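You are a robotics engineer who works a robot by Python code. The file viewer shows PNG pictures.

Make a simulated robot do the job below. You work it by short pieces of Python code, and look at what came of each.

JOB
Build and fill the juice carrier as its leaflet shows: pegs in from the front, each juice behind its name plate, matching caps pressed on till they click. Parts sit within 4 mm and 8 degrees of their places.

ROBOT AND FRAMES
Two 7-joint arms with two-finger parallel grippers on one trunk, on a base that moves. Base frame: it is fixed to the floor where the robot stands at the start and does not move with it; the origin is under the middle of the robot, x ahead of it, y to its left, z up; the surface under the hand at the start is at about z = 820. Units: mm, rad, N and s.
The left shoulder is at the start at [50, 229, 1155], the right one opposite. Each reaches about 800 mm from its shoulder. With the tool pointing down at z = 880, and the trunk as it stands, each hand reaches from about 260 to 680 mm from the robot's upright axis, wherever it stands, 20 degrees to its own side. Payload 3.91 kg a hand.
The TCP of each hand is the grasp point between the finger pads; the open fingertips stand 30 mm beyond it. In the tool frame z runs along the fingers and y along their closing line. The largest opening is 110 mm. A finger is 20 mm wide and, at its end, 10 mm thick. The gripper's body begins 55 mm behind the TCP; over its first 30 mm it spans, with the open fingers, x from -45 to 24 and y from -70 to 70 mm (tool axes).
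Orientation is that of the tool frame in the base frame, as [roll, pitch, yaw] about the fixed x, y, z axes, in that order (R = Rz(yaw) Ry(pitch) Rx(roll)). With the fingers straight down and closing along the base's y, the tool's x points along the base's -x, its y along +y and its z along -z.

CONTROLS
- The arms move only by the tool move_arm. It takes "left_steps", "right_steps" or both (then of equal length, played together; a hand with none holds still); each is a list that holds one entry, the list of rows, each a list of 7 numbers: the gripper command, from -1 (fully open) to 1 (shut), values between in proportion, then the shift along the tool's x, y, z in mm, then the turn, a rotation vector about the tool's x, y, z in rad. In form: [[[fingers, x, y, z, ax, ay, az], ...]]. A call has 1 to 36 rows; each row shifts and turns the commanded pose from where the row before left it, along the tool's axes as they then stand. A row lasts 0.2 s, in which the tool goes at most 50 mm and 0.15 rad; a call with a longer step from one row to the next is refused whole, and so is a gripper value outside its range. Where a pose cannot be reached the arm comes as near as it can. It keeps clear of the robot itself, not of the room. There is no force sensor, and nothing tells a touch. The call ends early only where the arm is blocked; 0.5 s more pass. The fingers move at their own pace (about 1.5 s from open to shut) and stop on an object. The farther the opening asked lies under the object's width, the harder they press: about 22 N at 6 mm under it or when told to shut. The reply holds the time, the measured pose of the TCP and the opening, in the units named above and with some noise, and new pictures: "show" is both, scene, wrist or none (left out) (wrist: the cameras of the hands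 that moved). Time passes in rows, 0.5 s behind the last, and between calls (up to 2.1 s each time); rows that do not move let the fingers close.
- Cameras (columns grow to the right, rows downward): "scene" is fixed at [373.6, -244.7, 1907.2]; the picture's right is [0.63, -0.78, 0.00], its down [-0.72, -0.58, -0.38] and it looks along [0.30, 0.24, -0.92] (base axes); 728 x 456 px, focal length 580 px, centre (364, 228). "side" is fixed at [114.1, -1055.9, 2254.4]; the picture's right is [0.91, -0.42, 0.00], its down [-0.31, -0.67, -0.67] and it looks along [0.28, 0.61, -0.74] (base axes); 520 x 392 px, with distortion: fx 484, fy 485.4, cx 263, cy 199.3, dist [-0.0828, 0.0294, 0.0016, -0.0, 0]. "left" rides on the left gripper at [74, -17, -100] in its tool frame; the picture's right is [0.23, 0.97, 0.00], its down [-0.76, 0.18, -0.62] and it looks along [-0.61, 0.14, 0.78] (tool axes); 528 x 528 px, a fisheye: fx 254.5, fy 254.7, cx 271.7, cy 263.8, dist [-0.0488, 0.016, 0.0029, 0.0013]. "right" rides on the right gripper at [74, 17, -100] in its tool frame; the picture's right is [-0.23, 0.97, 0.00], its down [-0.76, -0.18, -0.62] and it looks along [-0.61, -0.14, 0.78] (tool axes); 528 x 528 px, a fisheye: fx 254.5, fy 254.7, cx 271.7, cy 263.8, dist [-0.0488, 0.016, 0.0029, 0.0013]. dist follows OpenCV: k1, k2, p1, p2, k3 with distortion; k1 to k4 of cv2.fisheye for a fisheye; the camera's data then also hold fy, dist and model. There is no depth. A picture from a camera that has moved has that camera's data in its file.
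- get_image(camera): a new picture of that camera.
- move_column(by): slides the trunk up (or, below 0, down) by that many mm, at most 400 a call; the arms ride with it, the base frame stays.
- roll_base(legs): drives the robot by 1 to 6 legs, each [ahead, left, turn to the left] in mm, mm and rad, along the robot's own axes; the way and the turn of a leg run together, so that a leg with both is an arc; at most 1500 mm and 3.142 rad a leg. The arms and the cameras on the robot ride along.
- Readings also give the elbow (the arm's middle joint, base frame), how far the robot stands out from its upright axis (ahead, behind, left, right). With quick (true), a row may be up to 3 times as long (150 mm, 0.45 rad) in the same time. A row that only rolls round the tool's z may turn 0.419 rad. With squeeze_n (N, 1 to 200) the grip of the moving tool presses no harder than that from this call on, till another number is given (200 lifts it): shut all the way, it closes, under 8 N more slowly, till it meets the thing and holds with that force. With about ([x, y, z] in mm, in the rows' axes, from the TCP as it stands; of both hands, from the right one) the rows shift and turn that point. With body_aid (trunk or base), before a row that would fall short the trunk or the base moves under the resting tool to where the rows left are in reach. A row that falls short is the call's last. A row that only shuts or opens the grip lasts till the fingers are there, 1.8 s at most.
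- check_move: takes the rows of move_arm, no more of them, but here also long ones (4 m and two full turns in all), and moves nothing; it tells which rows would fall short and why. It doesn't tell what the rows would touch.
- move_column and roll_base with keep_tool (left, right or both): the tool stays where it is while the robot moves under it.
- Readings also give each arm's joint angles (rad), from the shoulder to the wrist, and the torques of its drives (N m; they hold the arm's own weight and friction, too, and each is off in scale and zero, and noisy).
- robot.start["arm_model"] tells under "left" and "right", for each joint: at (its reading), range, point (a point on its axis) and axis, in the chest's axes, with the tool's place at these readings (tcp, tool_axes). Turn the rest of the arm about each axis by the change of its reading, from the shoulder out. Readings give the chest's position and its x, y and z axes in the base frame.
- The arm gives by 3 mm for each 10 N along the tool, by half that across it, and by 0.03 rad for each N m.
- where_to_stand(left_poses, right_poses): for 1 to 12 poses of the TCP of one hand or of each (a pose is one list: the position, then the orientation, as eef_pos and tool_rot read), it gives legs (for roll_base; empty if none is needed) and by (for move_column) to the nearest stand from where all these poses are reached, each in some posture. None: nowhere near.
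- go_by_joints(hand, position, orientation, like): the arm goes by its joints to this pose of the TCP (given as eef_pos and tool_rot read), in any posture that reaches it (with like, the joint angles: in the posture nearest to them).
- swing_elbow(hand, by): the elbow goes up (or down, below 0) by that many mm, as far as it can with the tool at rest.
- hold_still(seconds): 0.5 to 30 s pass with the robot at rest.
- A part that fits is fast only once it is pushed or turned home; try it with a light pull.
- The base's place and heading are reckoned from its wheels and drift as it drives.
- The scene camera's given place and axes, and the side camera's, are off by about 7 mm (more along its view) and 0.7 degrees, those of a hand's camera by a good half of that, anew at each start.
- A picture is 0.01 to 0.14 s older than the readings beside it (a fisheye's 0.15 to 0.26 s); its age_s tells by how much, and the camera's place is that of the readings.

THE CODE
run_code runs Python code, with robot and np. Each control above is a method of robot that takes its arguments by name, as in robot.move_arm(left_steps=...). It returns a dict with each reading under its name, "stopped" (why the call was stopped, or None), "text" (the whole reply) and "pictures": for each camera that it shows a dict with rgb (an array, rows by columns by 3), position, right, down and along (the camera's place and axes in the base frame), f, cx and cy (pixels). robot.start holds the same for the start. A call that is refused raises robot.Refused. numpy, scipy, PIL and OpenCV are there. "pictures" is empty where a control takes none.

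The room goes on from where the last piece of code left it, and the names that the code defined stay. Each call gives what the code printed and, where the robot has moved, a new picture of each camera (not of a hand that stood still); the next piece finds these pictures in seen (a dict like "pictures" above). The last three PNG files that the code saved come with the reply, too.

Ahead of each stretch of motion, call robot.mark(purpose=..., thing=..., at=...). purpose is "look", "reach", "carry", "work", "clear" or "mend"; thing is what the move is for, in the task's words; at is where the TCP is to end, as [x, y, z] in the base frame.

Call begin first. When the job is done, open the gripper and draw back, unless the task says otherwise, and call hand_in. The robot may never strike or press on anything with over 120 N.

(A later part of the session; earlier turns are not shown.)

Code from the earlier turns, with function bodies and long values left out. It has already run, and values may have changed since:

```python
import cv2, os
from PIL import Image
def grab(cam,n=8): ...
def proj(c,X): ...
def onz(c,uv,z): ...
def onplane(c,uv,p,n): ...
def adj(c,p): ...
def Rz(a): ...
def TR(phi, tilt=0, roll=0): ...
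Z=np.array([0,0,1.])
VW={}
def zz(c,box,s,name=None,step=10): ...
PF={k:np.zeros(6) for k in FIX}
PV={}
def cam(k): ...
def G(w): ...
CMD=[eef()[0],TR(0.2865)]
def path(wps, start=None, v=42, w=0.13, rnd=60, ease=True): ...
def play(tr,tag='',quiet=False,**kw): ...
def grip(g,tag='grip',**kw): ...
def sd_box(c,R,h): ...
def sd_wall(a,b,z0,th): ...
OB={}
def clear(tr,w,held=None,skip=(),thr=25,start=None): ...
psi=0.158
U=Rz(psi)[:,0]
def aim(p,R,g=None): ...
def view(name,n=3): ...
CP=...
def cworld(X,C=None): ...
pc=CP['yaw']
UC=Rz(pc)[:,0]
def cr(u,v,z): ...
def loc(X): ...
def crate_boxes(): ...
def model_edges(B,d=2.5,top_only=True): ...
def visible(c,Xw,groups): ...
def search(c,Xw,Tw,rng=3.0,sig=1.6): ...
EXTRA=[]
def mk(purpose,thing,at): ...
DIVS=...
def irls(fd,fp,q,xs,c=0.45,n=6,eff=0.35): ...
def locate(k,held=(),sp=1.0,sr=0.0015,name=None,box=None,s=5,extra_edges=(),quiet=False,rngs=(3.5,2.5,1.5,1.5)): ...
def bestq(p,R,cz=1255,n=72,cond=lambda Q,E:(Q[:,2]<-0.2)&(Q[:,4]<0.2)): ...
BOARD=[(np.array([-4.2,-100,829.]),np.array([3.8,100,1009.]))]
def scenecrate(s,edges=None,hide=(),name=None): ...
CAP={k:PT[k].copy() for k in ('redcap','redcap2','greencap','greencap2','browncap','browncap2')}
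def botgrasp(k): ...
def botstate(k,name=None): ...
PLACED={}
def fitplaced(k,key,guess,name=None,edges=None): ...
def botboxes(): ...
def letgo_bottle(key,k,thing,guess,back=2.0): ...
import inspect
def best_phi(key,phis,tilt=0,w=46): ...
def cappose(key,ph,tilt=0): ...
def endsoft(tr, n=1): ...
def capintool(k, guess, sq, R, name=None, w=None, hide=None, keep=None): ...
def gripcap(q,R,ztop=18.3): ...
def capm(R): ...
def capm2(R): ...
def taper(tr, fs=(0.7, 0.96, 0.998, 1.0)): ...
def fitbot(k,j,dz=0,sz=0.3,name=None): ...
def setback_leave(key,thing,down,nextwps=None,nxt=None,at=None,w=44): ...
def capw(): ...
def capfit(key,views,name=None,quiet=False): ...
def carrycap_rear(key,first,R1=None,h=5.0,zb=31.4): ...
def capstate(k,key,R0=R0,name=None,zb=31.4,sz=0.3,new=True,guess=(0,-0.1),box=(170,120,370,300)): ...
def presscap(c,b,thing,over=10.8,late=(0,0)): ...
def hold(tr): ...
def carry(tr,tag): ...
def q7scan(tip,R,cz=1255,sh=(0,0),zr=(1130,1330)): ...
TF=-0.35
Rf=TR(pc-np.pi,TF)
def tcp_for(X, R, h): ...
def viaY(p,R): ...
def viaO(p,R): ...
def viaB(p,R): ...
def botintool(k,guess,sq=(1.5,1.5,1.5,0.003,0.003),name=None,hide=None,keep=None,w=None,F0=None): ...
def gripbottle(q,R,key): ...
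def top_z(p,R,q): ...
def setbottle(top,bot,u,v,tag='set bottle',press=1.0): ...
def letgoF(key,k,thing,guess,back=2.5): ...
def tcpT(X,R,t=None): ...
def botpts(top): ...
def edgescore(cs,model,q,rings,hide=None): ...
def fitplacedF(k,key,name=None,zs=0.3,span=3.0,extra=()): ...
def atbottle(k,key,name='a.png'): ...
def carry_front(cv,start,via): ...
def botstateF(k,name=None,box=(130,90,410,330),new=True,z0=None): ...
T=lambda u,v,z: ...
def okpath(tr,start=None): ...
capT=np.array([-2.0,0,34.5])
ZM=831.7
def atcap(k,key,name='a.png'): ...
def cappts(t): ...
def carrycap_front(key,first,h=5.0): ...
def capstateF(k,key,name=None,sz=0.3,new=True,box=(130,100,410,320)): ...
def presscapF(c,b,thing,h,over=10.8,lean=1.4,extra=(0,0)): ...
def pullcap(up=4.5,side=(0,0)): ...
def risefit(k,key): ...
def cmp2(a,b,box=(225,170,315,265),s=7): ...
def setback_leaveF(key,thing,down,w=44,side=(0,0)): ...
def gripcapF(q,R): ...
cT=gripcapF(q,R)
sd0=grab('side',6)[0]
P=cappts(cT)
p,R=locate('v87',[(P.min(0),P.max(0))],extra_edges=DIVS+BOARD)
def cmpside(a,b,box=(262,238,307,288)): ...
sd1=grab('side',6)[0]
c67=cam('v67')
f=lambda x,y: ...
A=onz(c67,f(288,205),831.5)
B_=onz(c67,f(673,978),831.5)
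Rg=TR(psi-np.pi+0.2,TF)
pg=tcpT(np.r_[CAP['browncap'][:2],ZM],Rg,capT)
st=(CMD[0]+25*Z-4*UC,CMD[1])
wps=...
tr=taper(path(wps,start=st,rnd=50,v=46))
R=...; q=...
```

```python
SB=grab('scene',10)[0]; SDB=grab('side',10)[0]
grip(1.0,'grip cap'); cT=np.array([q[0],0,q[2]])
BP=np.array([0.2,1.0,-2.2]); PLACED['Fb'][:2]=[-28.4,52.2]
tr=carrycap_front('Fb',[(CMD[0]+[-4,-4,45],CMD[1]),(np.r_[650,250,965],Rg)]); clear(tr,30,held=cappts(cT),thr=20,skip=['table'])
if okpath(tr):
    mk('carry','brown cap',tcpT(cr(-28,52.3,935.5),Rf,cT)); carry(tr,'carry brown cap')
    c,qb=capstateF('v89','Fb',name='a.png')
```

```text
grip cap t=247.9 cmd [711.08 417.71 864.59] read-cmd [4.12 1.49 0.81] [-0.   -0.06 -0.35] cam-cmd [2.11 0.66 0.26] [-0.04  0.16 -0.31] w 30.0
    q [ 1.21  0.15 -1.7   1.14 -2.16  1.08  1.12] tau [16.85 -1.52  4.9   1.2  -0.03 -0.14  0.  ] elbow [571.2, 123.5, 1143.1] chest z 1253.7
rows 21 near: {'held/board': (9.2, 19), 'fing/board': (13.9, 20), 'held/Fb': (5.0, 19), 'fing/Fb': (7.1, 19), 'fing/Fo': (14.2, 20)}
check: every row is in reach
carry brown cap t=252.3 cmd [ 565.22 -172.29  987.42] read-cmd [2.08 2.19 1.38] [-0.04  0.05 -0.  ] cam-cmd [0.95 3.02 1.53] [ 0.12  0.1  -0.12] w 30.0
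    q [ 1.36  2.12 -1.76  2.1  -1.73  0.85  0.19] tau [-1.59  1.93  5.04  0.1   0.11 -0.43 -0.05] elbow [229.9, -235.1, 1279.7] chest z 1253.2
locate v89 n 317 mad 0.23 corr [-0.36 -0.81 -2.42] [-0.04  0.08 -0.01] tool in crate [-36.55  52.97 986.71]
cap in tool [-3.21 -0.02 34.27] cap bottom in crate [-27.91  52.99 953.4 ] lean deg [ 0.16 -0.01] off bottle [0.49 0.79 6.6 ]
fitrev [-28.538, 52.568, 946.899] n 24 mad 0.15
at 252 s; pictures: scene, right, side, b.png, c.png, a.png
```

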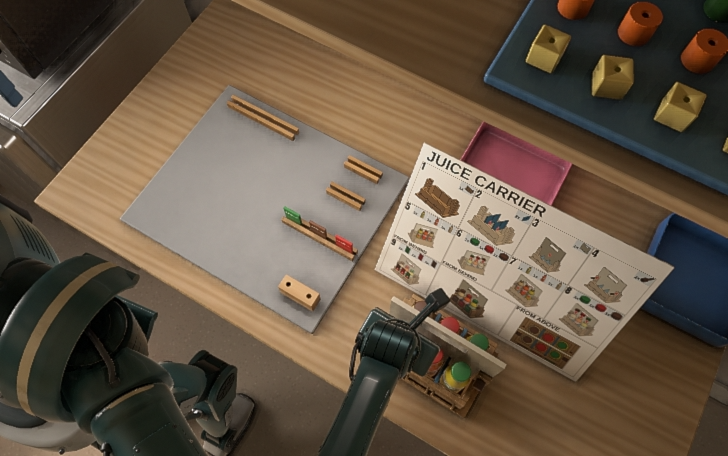

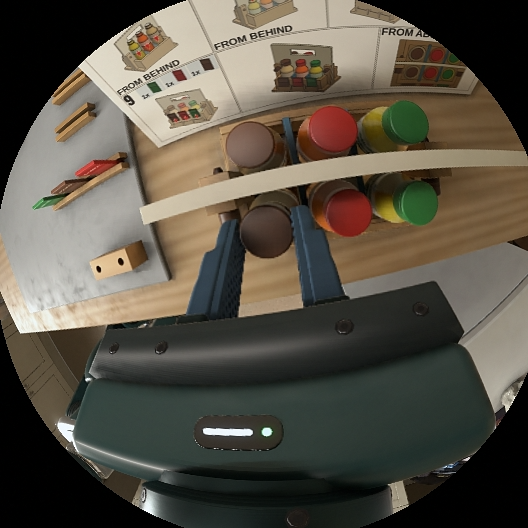

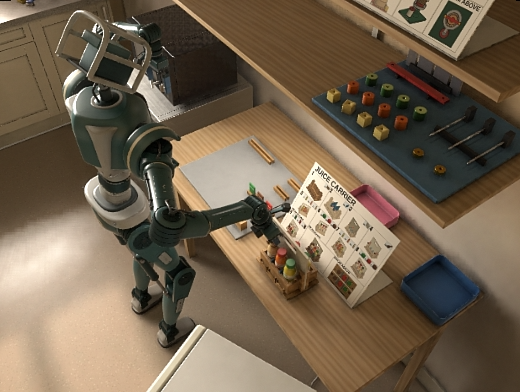

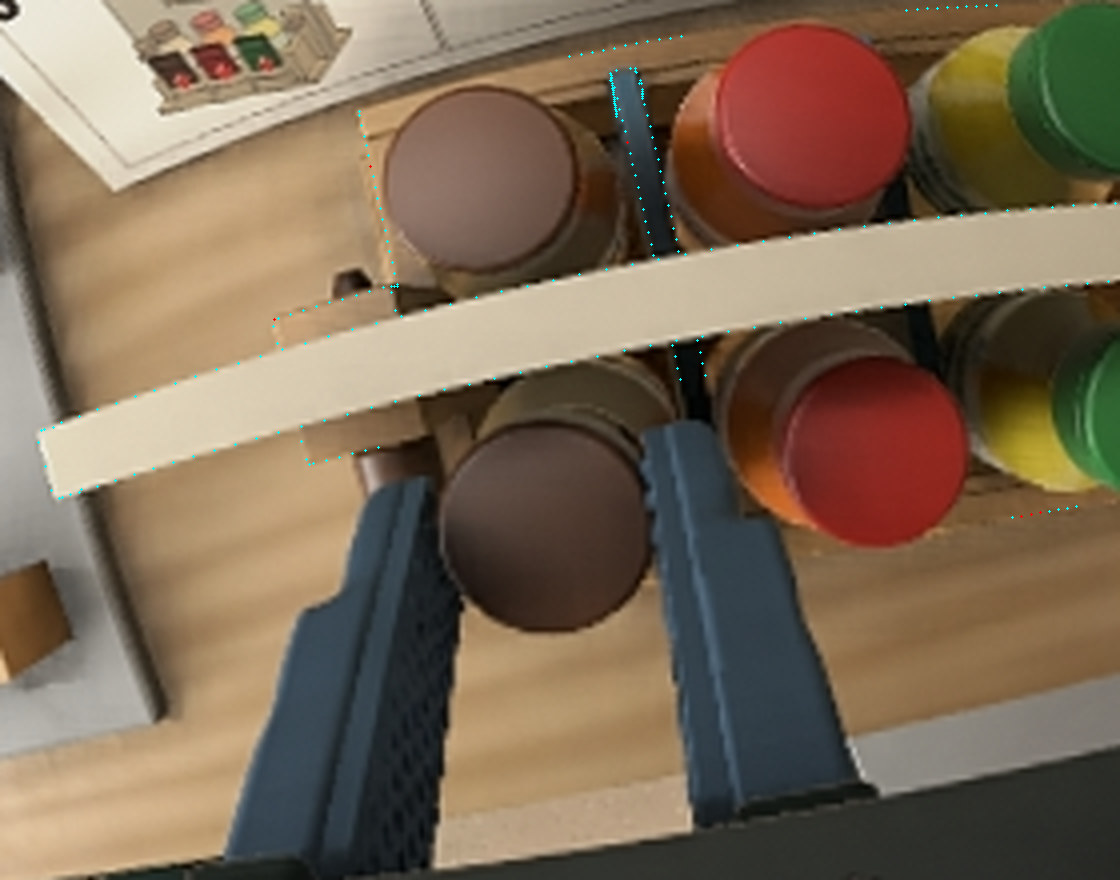

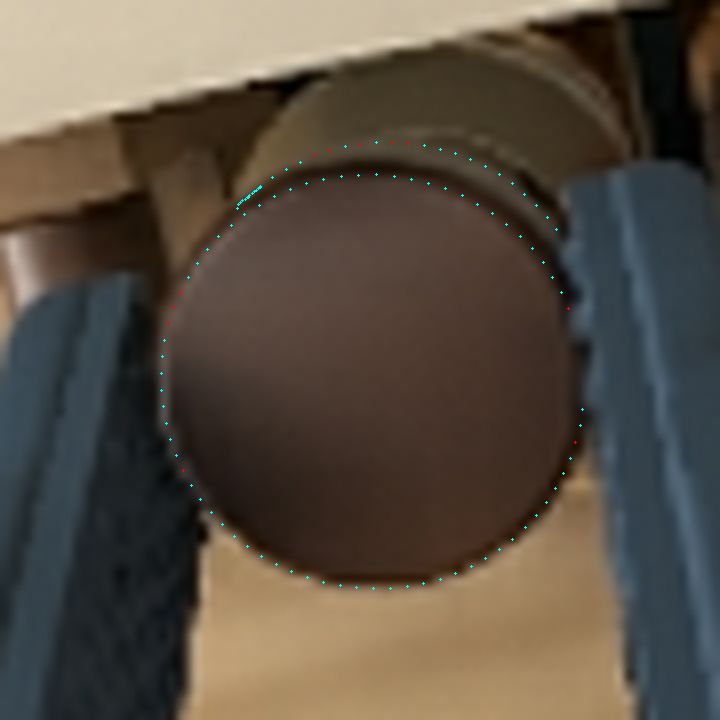

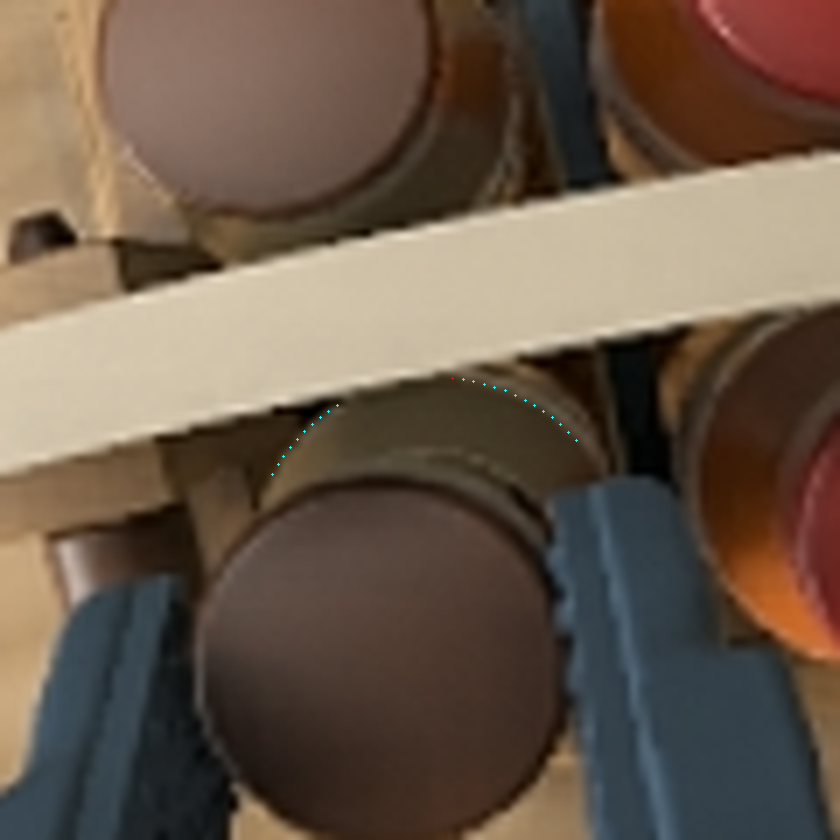

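```python
presscapF(c,[-28.4,52.4],'brown cap',6.6,over=11.5,lean=0.6,extra=(0,0.2))
c,qb=capstateF('v90','Fb',sz=1.0); sd0=grab('side',6)[0]
assert c[2]<936.8, 'cap not down'
pullcap(up=5,side=(-0.3,0))
view('v91'); P=cappts(cT); p,R=locate('v91',[(P.min(0),P.max(0))],extra_edges=DIVS+BOARD); print('cap',loc(p+R@cT))
cmp2('v90','v91'); sd1=grab('side',6)[0]; cmpside(sd0,sd1,(252,228,297,278))
```

```text
press cap t=254.1 cmd [ 565.37 -172.66  958.52] read-cmd [ 0.63  2.06 10.18] [-0.29 -0.96 -0.08] cam-cmd [-0.59  3.02 10.56] [-0.31 -0.95 -0.17] w 30.0
    q [ 1.34  2.09 -1.83  2.08 -1.79  0.76  0.23] tau [-6.06 -0.07 -1.42  0.35  0.61  0.72 -0.08] elbow [237.6, -236.2, 1279.9] chest z 1253.4
locate v90 n 496 mad 0.29 corr [ 0.13 -0.34 -2.81] [ 0.05 -0.45 -0.02] tool in crate [-35.76  52.84 966.1 ]
cap in tool [-2.85  0.13 33.91] cap bottom in crate [-26.04  52.44 933.49] lean deg [-1.35  0.43] off bottle [  2.36   0.24 -13.31]
fitrev [-26.716, 53.04, 946.905] n 27 mad 0.15
pull t=255.2 cmd [ 565.07 -172.7   975.17] read-cmd [1.43 1.4  1.03] [ 0.06  0.18 -0.02] cam-cmd [0.51 2.39 0.74] [0.06 0.08 0.06] w 30.0
    q [ 1.33  2.1  -1.79  2.08 -1.76  0.8   0.21] tau [-1.23  1.99  5.2   0.15  0.09 -0.46 -0.01] elbow [235.0, -237.8, 1283.0] chest z 1253.4
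locate v91 n 281 mad 0.22 corr [ 0.39 -0.19 -3.36] [-0.03  0.05  0.  ] tool in crate [-36.63  52.43 972.73]
cap [-27.91  52.45 939.29]
at 255 s; pictures: scene, right, side, a.png, b.png
```

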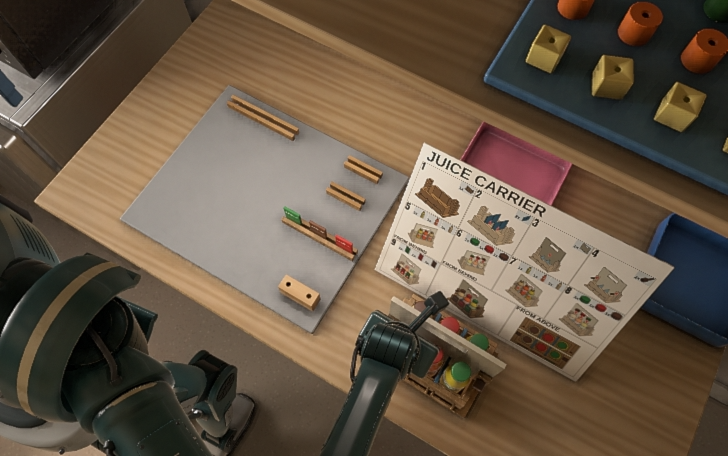

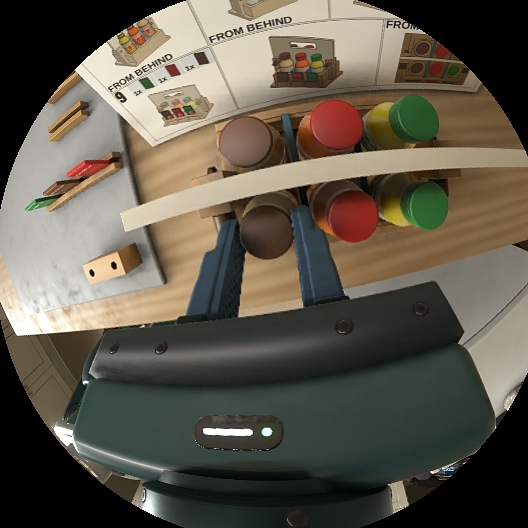

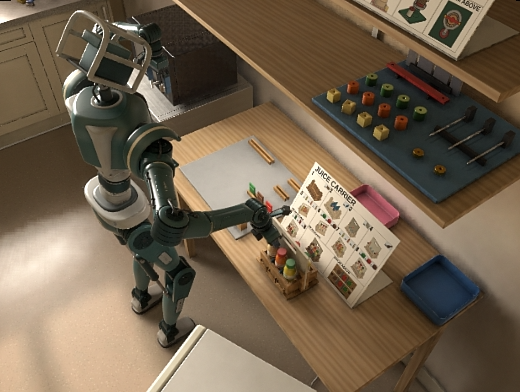

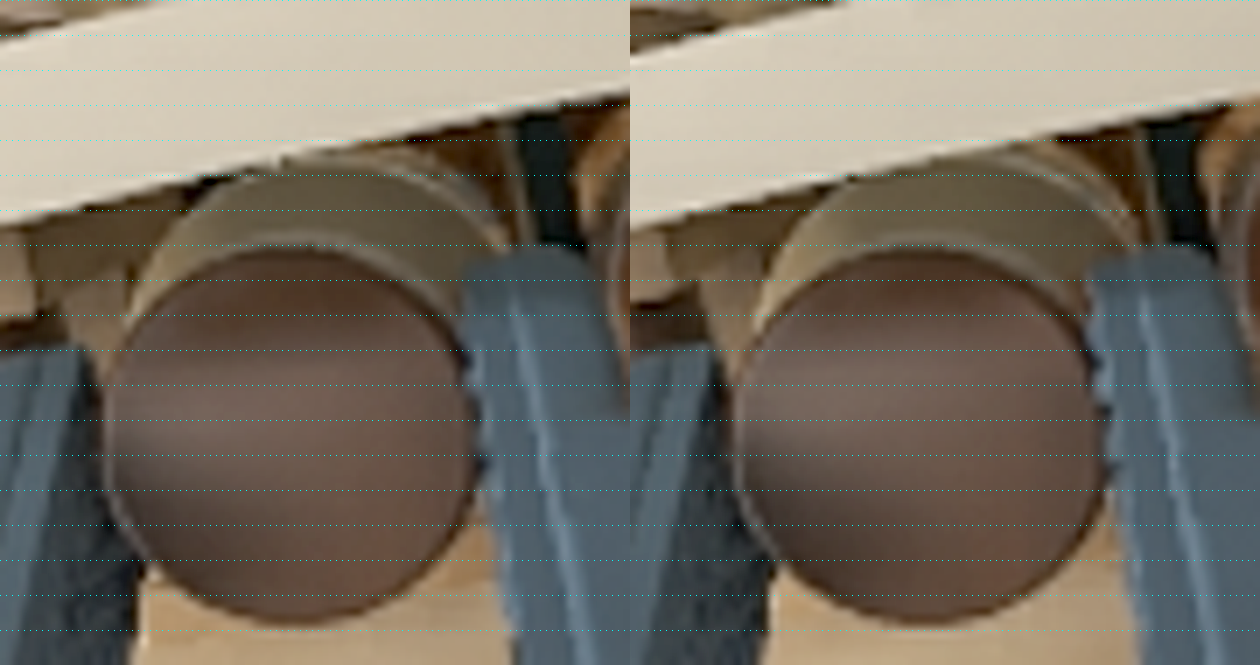

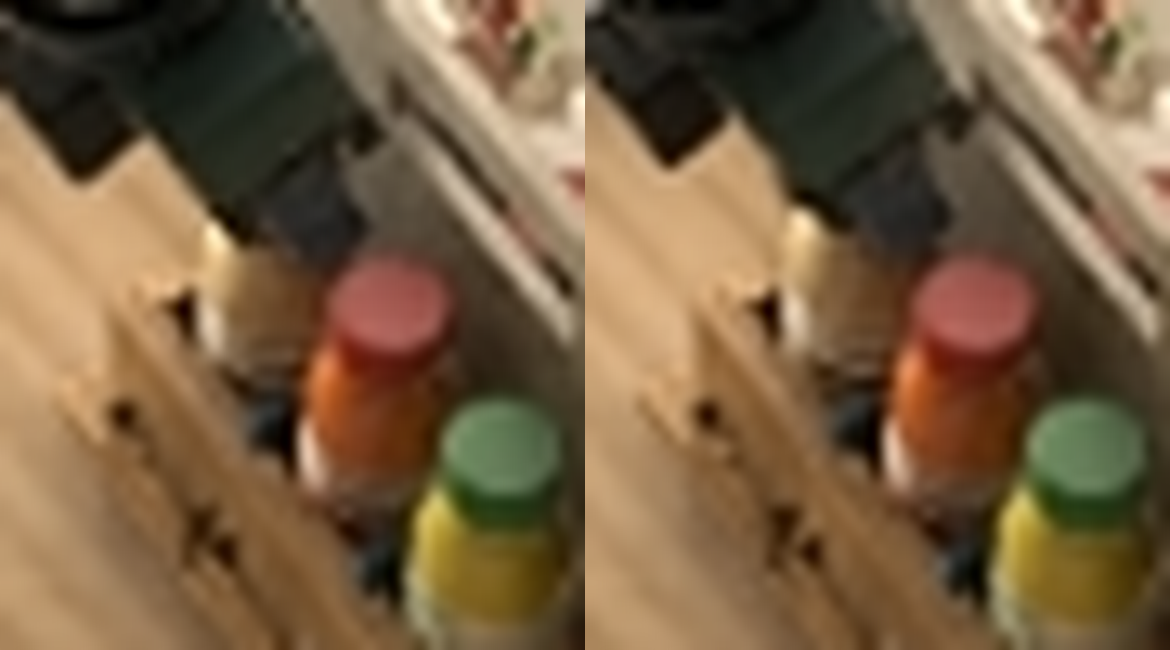

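```python
for k in ['v24','v25','v26','v27','v28','v29','v30','v32','v33','v34','v35']:
    c=cam(k); print(k,loc(c['position']).round(0),[proj(c,cr(-65,v,850)[None])[0].round(0).tolist() for v in (52.6,0,-52.9)])
ims=[np.array(Image.fromarray(VW[k]['rgb'])) for k in ['v25','v26','v30','v32','v33','v35']]
Image.fromarray(np.vstack([np.hstack(ims[:3]),np.hstack(ims[3:])])).save('a.png')
zz(SB,(360,330,480,430),10,'b.png')
print(CP)
```

```text
v24 [ 61. 199. 972.] [[505.0, 142.0], [544.0, 132.0], [577.0, 124.0]]
v25 [-172.   71. 1018.] [[327.0, 250.0], [388.0, 239.0], [440.0, 230.0]]
v26 [-157.   70. 1019.] [[331.0, 268.0], [395.0, 256.0], [447.0, 246.0]]
v27 [-137.   69. 1019.] [[335.0, 292.0], [401.0, 279.0], [455.0, 266.0]]
v28 [-117.   69. 1019.] [[339.0, 318.0], [408.0, 303.0], [463.0, 288.0]]
v29 [-117.   69. 1020.] [[339.0, 319.0], [408.0, 304.0], [463.0, 289.0]]
v30 [-156.   69. 1021.] [[330.0, 270.0], [393.0, 259.0], [446.0, 248.0]]
v32 [-166. -104. 1020.] [[138.0, 293.0], [184.0, 285.0], [241.0, 274.0]]
v33 [-133. -105. 1021.] [[134.0, 325.0], [181.0, 320.0], [242.0, 312.0]]
v34 [-116. -104. 1020.] [[133.0, 343.0], [181.0, 340.0], [244.0, 334.0]]
v35 [-153. -104. 1021.] [[137.0, 306.0], [183.0, 299.0], [242.0, 289.0]]
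{'x': 608.7567929401667, 'y': -218.538914964517, 'yaw': 0.12281027718559467, 'a': 61.3546029055982, 'b': 85.71874815566318, 'zt': 878.6463113044906, 'ai': 53.628774063580046, 'al': 50.46462608951067, 'g': 26.16257969562606, 'gw': 3.655676009042052, 'p0': 4.868292394990925, 'p1': 14.243829326211499, 'q0': 76.60424771627919, 'q1': 99.86653830245275, 'zp': 924.9366440995502, 'h': 88.31396182411571, 'zh': 907.3179074811002, 'ba': 69.69719686645104, 'bb': 99.85353752945974, 'zb': 828.6718891985337}
at 255 s; pictures: a.png, b.png
```

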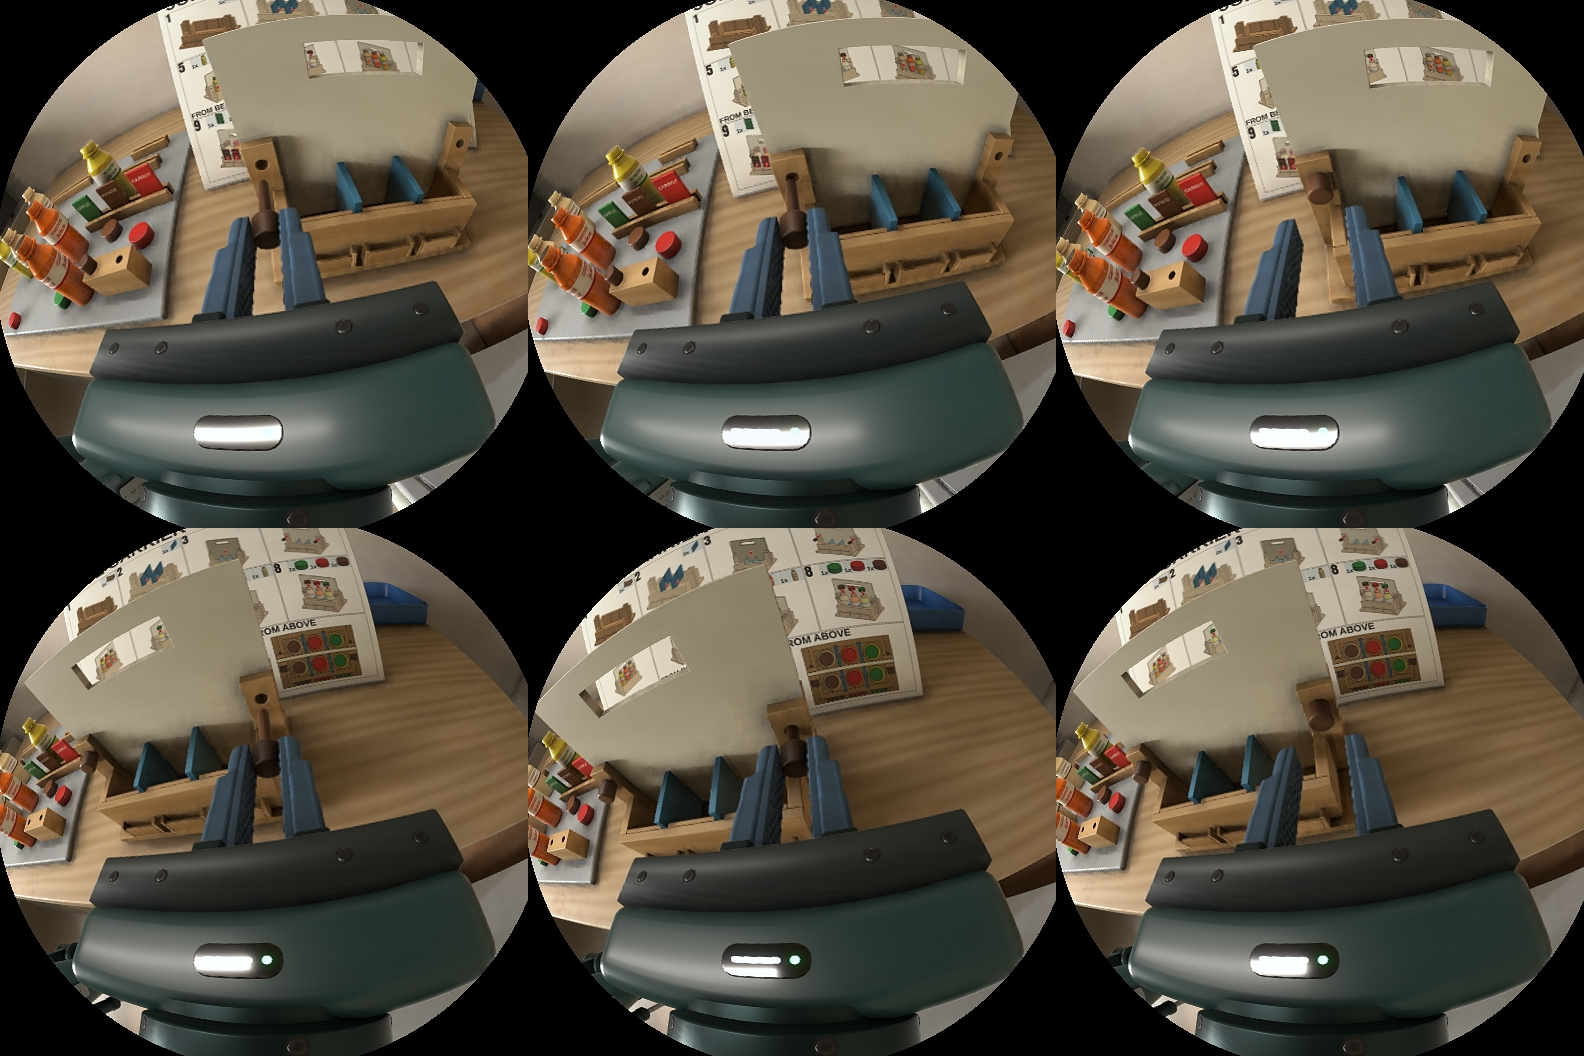

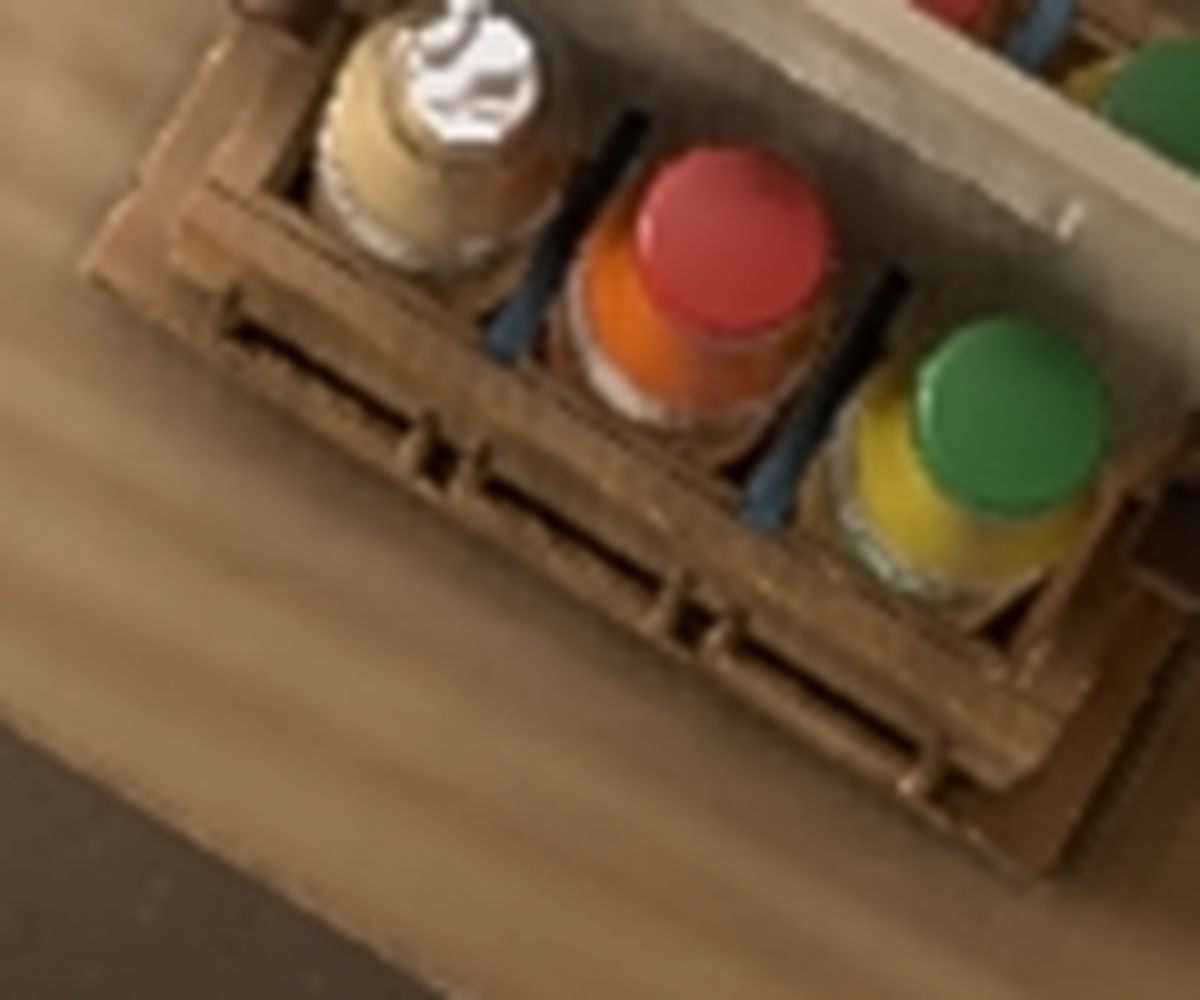

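```python
sv_EX=list(EXTRA); EXTRA[:]=[]
for k in ['v25','v26','v27','v30','v32','v33','v35']:
    pass
def zg(c,box,s,name,g=0.75):
    im=np.array(Image.fromarray(c['rgb']).crop(box).resize((int((box[2]-box[0])*s),int((box[3]-box[1])*s)),Image.LANCZOS)).astype(float)
    lo,hi=np.percentile(im,0.5),np.percentile(im,99.7); im=(255*np.clip((im-lo)/(hi-lo),0,1)**g).astype(np.uint8); Image.fromarray(im).save(name)
zg(VW['v30'],(330,225,490,305),9,'a.png'); zg(VW['v26'],(315,225,485,310),9,'b.png'); zg(VW['v32'],(95,245,225,325),10,'c.png')
```

```text
at 255 s; pictures: a.png, b.png, c.png
```

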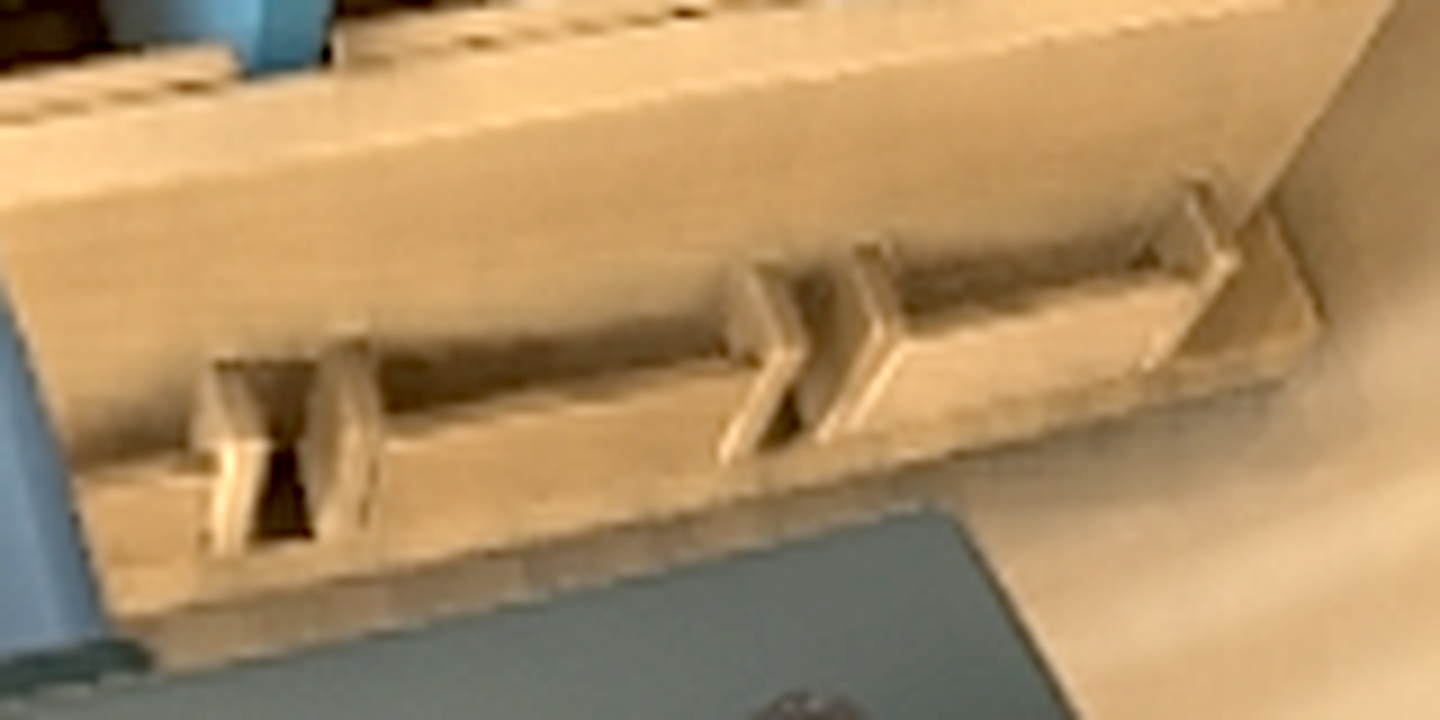

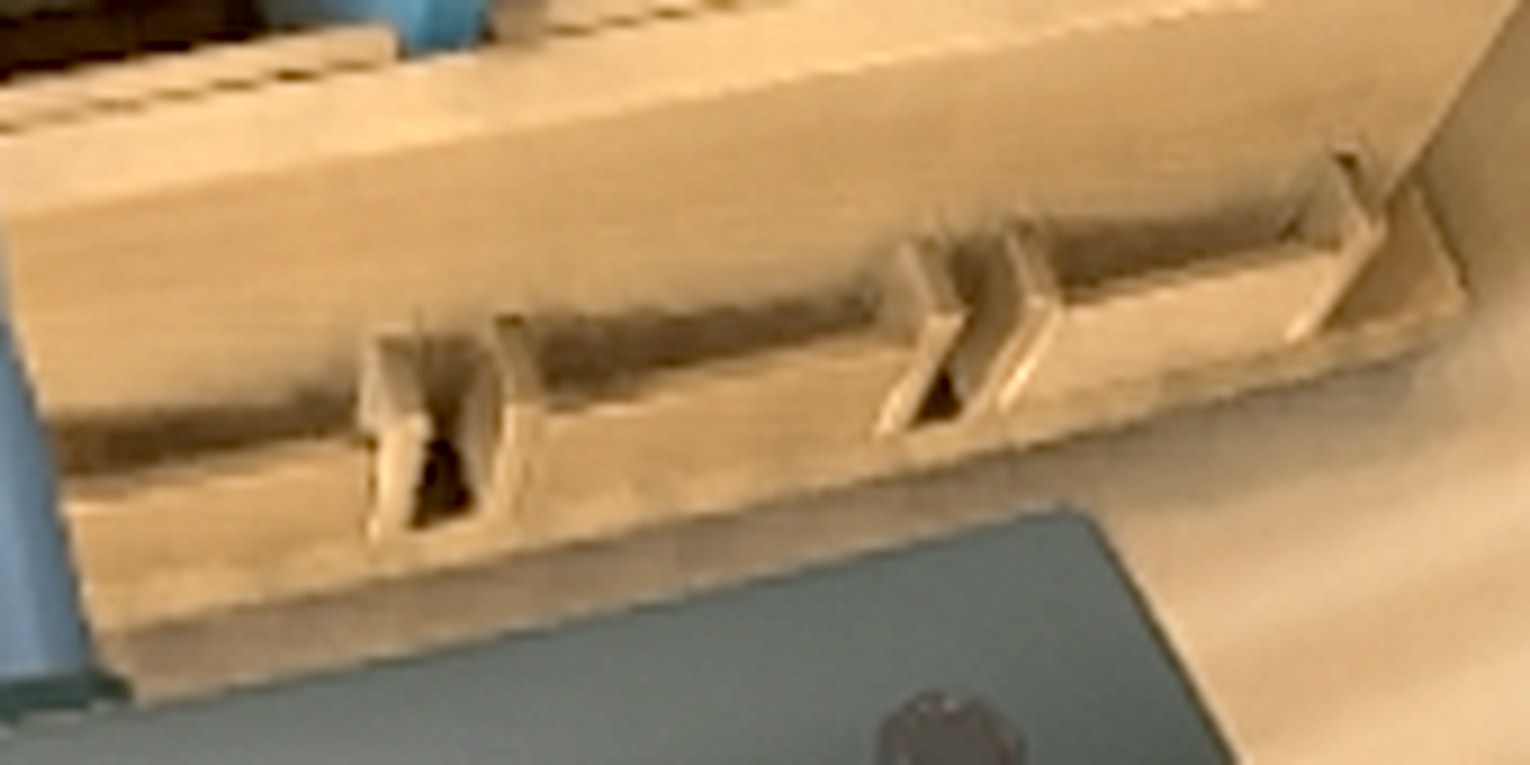

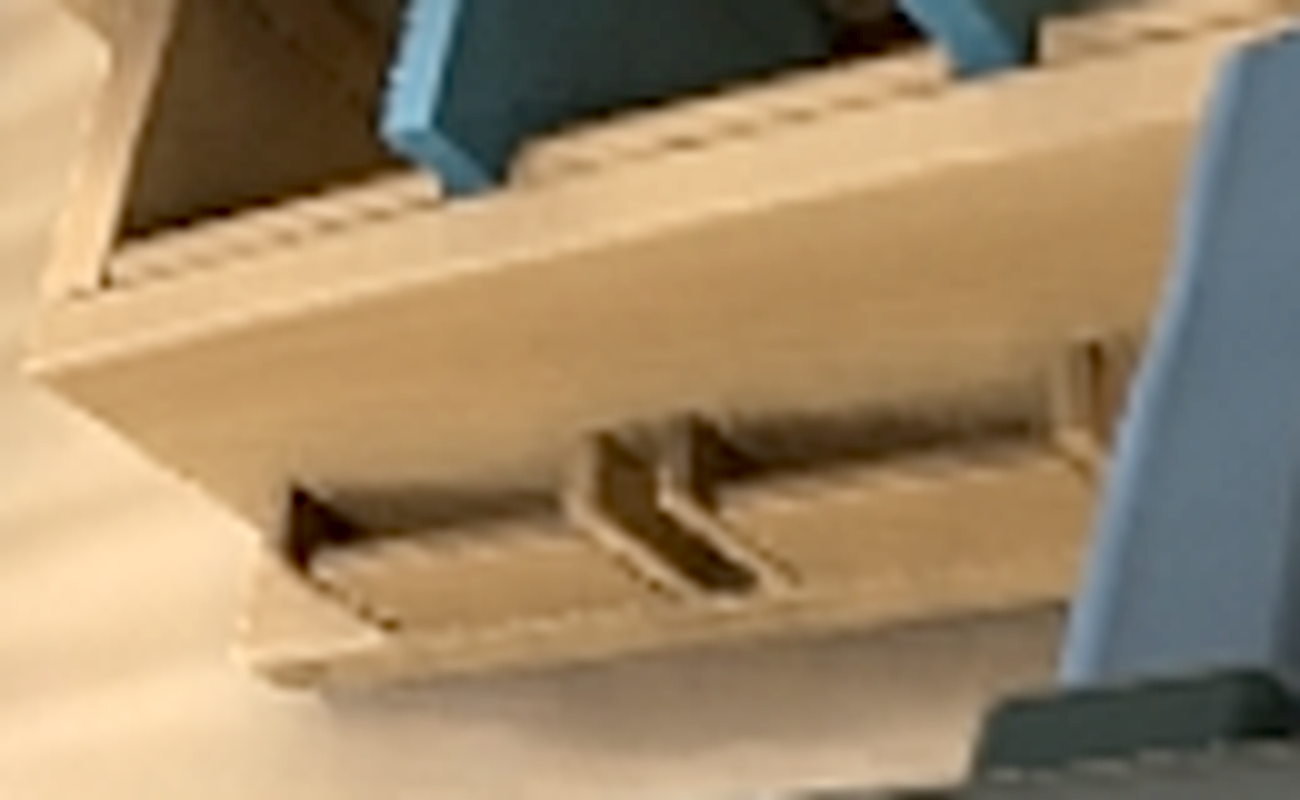

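```python
PVold=dict(PV)
pegb=[(np.array([-8,-8,10.]),np.array([50,8,45.]))]
for k in ['v25','v26','v30','v32','v33','v35']:
    locate(k,pegb,sp=2.5,sr=0.006,extra_edges=DIVS+BOARD,rngs=(5,3.5,2.5,1.5,1.5))
def onu(k,px,u):
    c=cam(k) if isinstance(k,str) else k
    return loc(onplane(c,np.array(px,float),cr(u,0,850),UC))
f=lambda x,y:(315+x/9-0.5,225+y/9-0.5)
for n,(x,y) in dict(c1L=(372,340),c1R=(412,338),c2L=(495,320),c2R=(528,316),c3L=(905,245),c3R=(940,238),c4L=(1008,228),c4R=(1040,224),c5L=(1330,155),c5R=(1358,150)).items(): print(n,onu('v26',f(x,y),-61.35).round(1))
for n,(x,y) in dict(c1f=(405,425),c2f=(520,400),c3f=(945,318),c4f=(1043,300),c5f=(1372,228),c1b=(390,540),c3b=(888,432),c5b=(1295,338),lip=(700,385),lipin=(700,368)).items(): print(n,[onu('v26',f(x,y),u).round(1).tolist() for u in (-67,-70,-73)])
```

```text
locate v25 n 576 mad 0.35 corr [ 0.55 -0.06 -1.16] [-0.08  0.08 -0.06] tool in crate [-101.7    89.18  915.04]
locate v26 n 549 mad 0.34 corr [ 0.79  0.79 -1.5 ] [ 0.02  0.12 -0.  ] tool in crate [-86.5   89.25 916.3 ]
locate v30 n 547 mad 0.38 corr [ 3.01 -1.79 -0.96] [-0.05  0.04  0.55] tool in crate [-85.41  86.62 916.56]
locate v32 n 716 mad 0.44 corr [ 0.85 -1.83 -2.74] [0.12 0.01 0.75] tool in crate [-95.78 -87.84 915.97]
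locate v33 n 531 mad 0.45 corr [ 1.08 -2.15 -1.83] [0.08 0.29 0.58] tool in crate [-63.59 -88.   916.97]
locate v35 n 671 mad 0.45 corr [ 0.38 -0.83 -1.34] [0.07 0.16 0.32] tool in crate [-85.29 -86.65 916.28]
c1L [-61.4  32.6 849.7]
c1R [-61.4  28.8 848.7]
c2L [-61.4  21.2 849.2]
c2R [-61.4  18.1 848.8]
c3L [-61.4 -20.1 848.7]
c3R [-61.4 -23.9 848.7]
c4L [-61.4 -31.8 848.1]
c4R [-61.4 -35.7 847.7]
c5L [-61.4 -71.9 849.8]
c5R [-61.4 -75.9 849.7]
c1f [[-67.0, 30.5, 843.9], [-70.0, 31.8, 850.0], [-73.0, 33.2, 856.0]]
c2f [[-67.0, 19.8, 844.5], [-70.0, 21.5, 850.5], [-73.0, 23.3, 856.6]]
c3f [[-67.0, -23.7, 844.0], [-70.0, -20.5, 850.0], [-73.0, -17.3, 856.1]]
c4f [[-67.0, -35.1, 843.5], [-70.0, -31.5, 849.6], [-73.0, -27.9, 855.6]]
c5f [[-67.0, -77.9, 843.7], [-70.0, -72.8, 849.7], [-73.0, -67.7, 855.8]]
c1b [[-67.0, 29.5, 820.2], [-70.0, 30.9, 827.1], [-73.0, 32.3, 833.9]]
c3b [[-67.0, -24.4, 821.6], [-70.0, -21.1, 828.4], [-73.0, -17.9, 835.2]]
c5b [[-67.0, -78.3, 821.8], [-70.0, -73.2, 828.6], [-73.0, -68.1, 835.4]]
lip [[-67.0, 1.4, 840.6], [-70.0, 3.8, 846.7], [-73.0, 6.1, 852.9]]
lipin [[-67.0, 2.2, 843.9], [-70.0, 4.5, 850.0], [-73.0, 6.8, 856.0]]
at 255 s; pictures: none, as the robot has not moved
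```

```python
PK=dict(wi=18.8,t=3.2,uf=-69.7,zc=849.0,ul=-67.0,uo=-69.7,zl=846.0,pitch=52.4,v0=0.0)
def pocket_boxes(K=None):
    K=K or PK; B=[]
    for i in (1,0,-1):
        c=K['v0']+i*K['pitch']
        for s in (1,-1):
            a,b=sorted([c+s*K['wi'],c+s*(K['wi']+K['t'])]); B.append((np.array([K['uf'],a,CP['zb']]),np.array([-CP['a'],b,K['zc']])))
        B.append((np.array([K['uo'],c-K['wi'],CP['zb']]),np.array([K['ul'],c+K['wi'],K['zl']])))
    return B
def drawboxes(c,B,box,s,name=None,occ=(),tf=None,g=0.75):
    tf=tf or cworld
    im=np.array(Image.fromarray(c['rgb']).crop(box).resize((int((box[2]-box[0])*s),int((box[3]-box[1])*s)),Image.LANCZOS)).astype(float)
    lo,hi=np.percentile(im,0.5),np.percentile(im,99.7); im=(255*np.clip((im-lo)/(hi-lo),0,1)**g).astype(np.uint8).copy()
    P,T=model_edges(B,0.8,False); fr=(np.array([CP['x'],CP['y'],0]),Rz(CP['yaw']))
    ok=visible(c,tf(P),[(fr,list(B)+list(occ),-0.2)]) if tf is cworld else np.ones(len(P),bool)
    for x in (proj(c,tf(P[ok]))-box[:2]+0.5)*s: cv2.circle(im,(int(x[0]),int(x[1])),1,(0,80,255),-1)
    if name: Image.fromarray(im).save(name)
    return im
drawboxes(cam('v30'),pocket_boxes()+crate_boxes(),(330,225,490,305),9,'a.png')
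drawboxes(cam('v32'),pocket_boxes()+crate_boxes(),(95,245,225,325),10,'b.png')
qs=scenecrate(SB,hide=botboxes()); cS=adj(SB,PF['S'])
drawboxes(cS,pocket_boxes()+crate_boxes(),(360,345,480,425),11,'c.png',tf=None)
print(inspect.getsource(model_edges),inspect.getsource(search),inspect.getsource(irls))
```

```text
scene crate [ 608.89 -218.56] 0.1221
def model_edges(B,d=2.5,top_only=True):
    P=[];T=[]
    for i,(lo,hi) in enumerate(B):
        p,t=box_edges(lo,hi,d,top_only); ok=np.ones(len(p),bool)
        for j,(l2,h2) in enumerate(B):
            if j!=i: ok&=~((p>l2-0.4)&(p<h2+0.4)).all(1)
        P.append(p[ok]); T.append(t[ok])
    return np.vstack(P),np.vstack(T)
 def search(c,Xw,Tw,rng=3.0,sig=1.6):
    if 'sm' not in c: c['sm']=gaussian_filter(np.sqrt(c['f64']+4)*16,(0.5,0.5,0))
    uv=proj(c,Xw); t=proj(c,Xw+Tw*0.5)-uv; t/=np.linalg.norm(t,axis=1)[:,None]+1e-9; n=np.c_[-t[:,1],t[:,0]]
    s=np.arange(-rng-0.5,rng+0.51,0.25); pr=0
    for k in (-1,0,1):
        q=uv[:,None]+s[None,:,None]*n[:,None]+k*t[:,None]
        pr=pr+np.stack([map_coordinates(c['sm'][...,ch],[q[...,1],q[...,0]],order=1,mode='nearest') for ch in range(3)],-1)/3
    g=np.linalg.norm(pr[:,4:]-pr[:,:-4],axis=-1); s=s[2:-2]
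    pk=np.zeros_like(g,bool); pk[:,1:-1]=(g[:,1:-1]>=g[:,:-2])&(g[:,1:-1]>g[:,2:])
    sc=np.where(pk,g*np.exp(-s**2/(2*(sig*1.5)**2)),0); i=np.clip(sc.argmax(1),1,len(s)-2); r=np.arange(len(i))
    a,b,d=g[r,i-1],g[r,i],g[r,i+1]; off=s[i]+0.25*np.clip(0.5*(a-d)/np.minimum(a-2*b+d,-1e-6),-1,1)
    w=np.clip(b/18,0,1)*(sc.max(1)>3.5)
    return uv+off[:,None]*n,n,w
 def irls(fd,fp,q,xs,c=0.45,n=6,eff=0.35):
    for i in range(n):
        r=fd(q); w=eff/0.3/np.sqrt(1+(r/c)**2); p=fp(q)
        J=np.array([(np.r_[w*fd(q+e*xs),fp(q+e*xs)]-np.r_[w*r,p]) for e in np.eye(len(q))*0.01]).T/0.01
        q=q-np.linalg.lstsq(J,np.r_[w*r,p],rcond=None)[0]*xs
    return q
at 255 s; pictures: a.png, b.png, c.png
```

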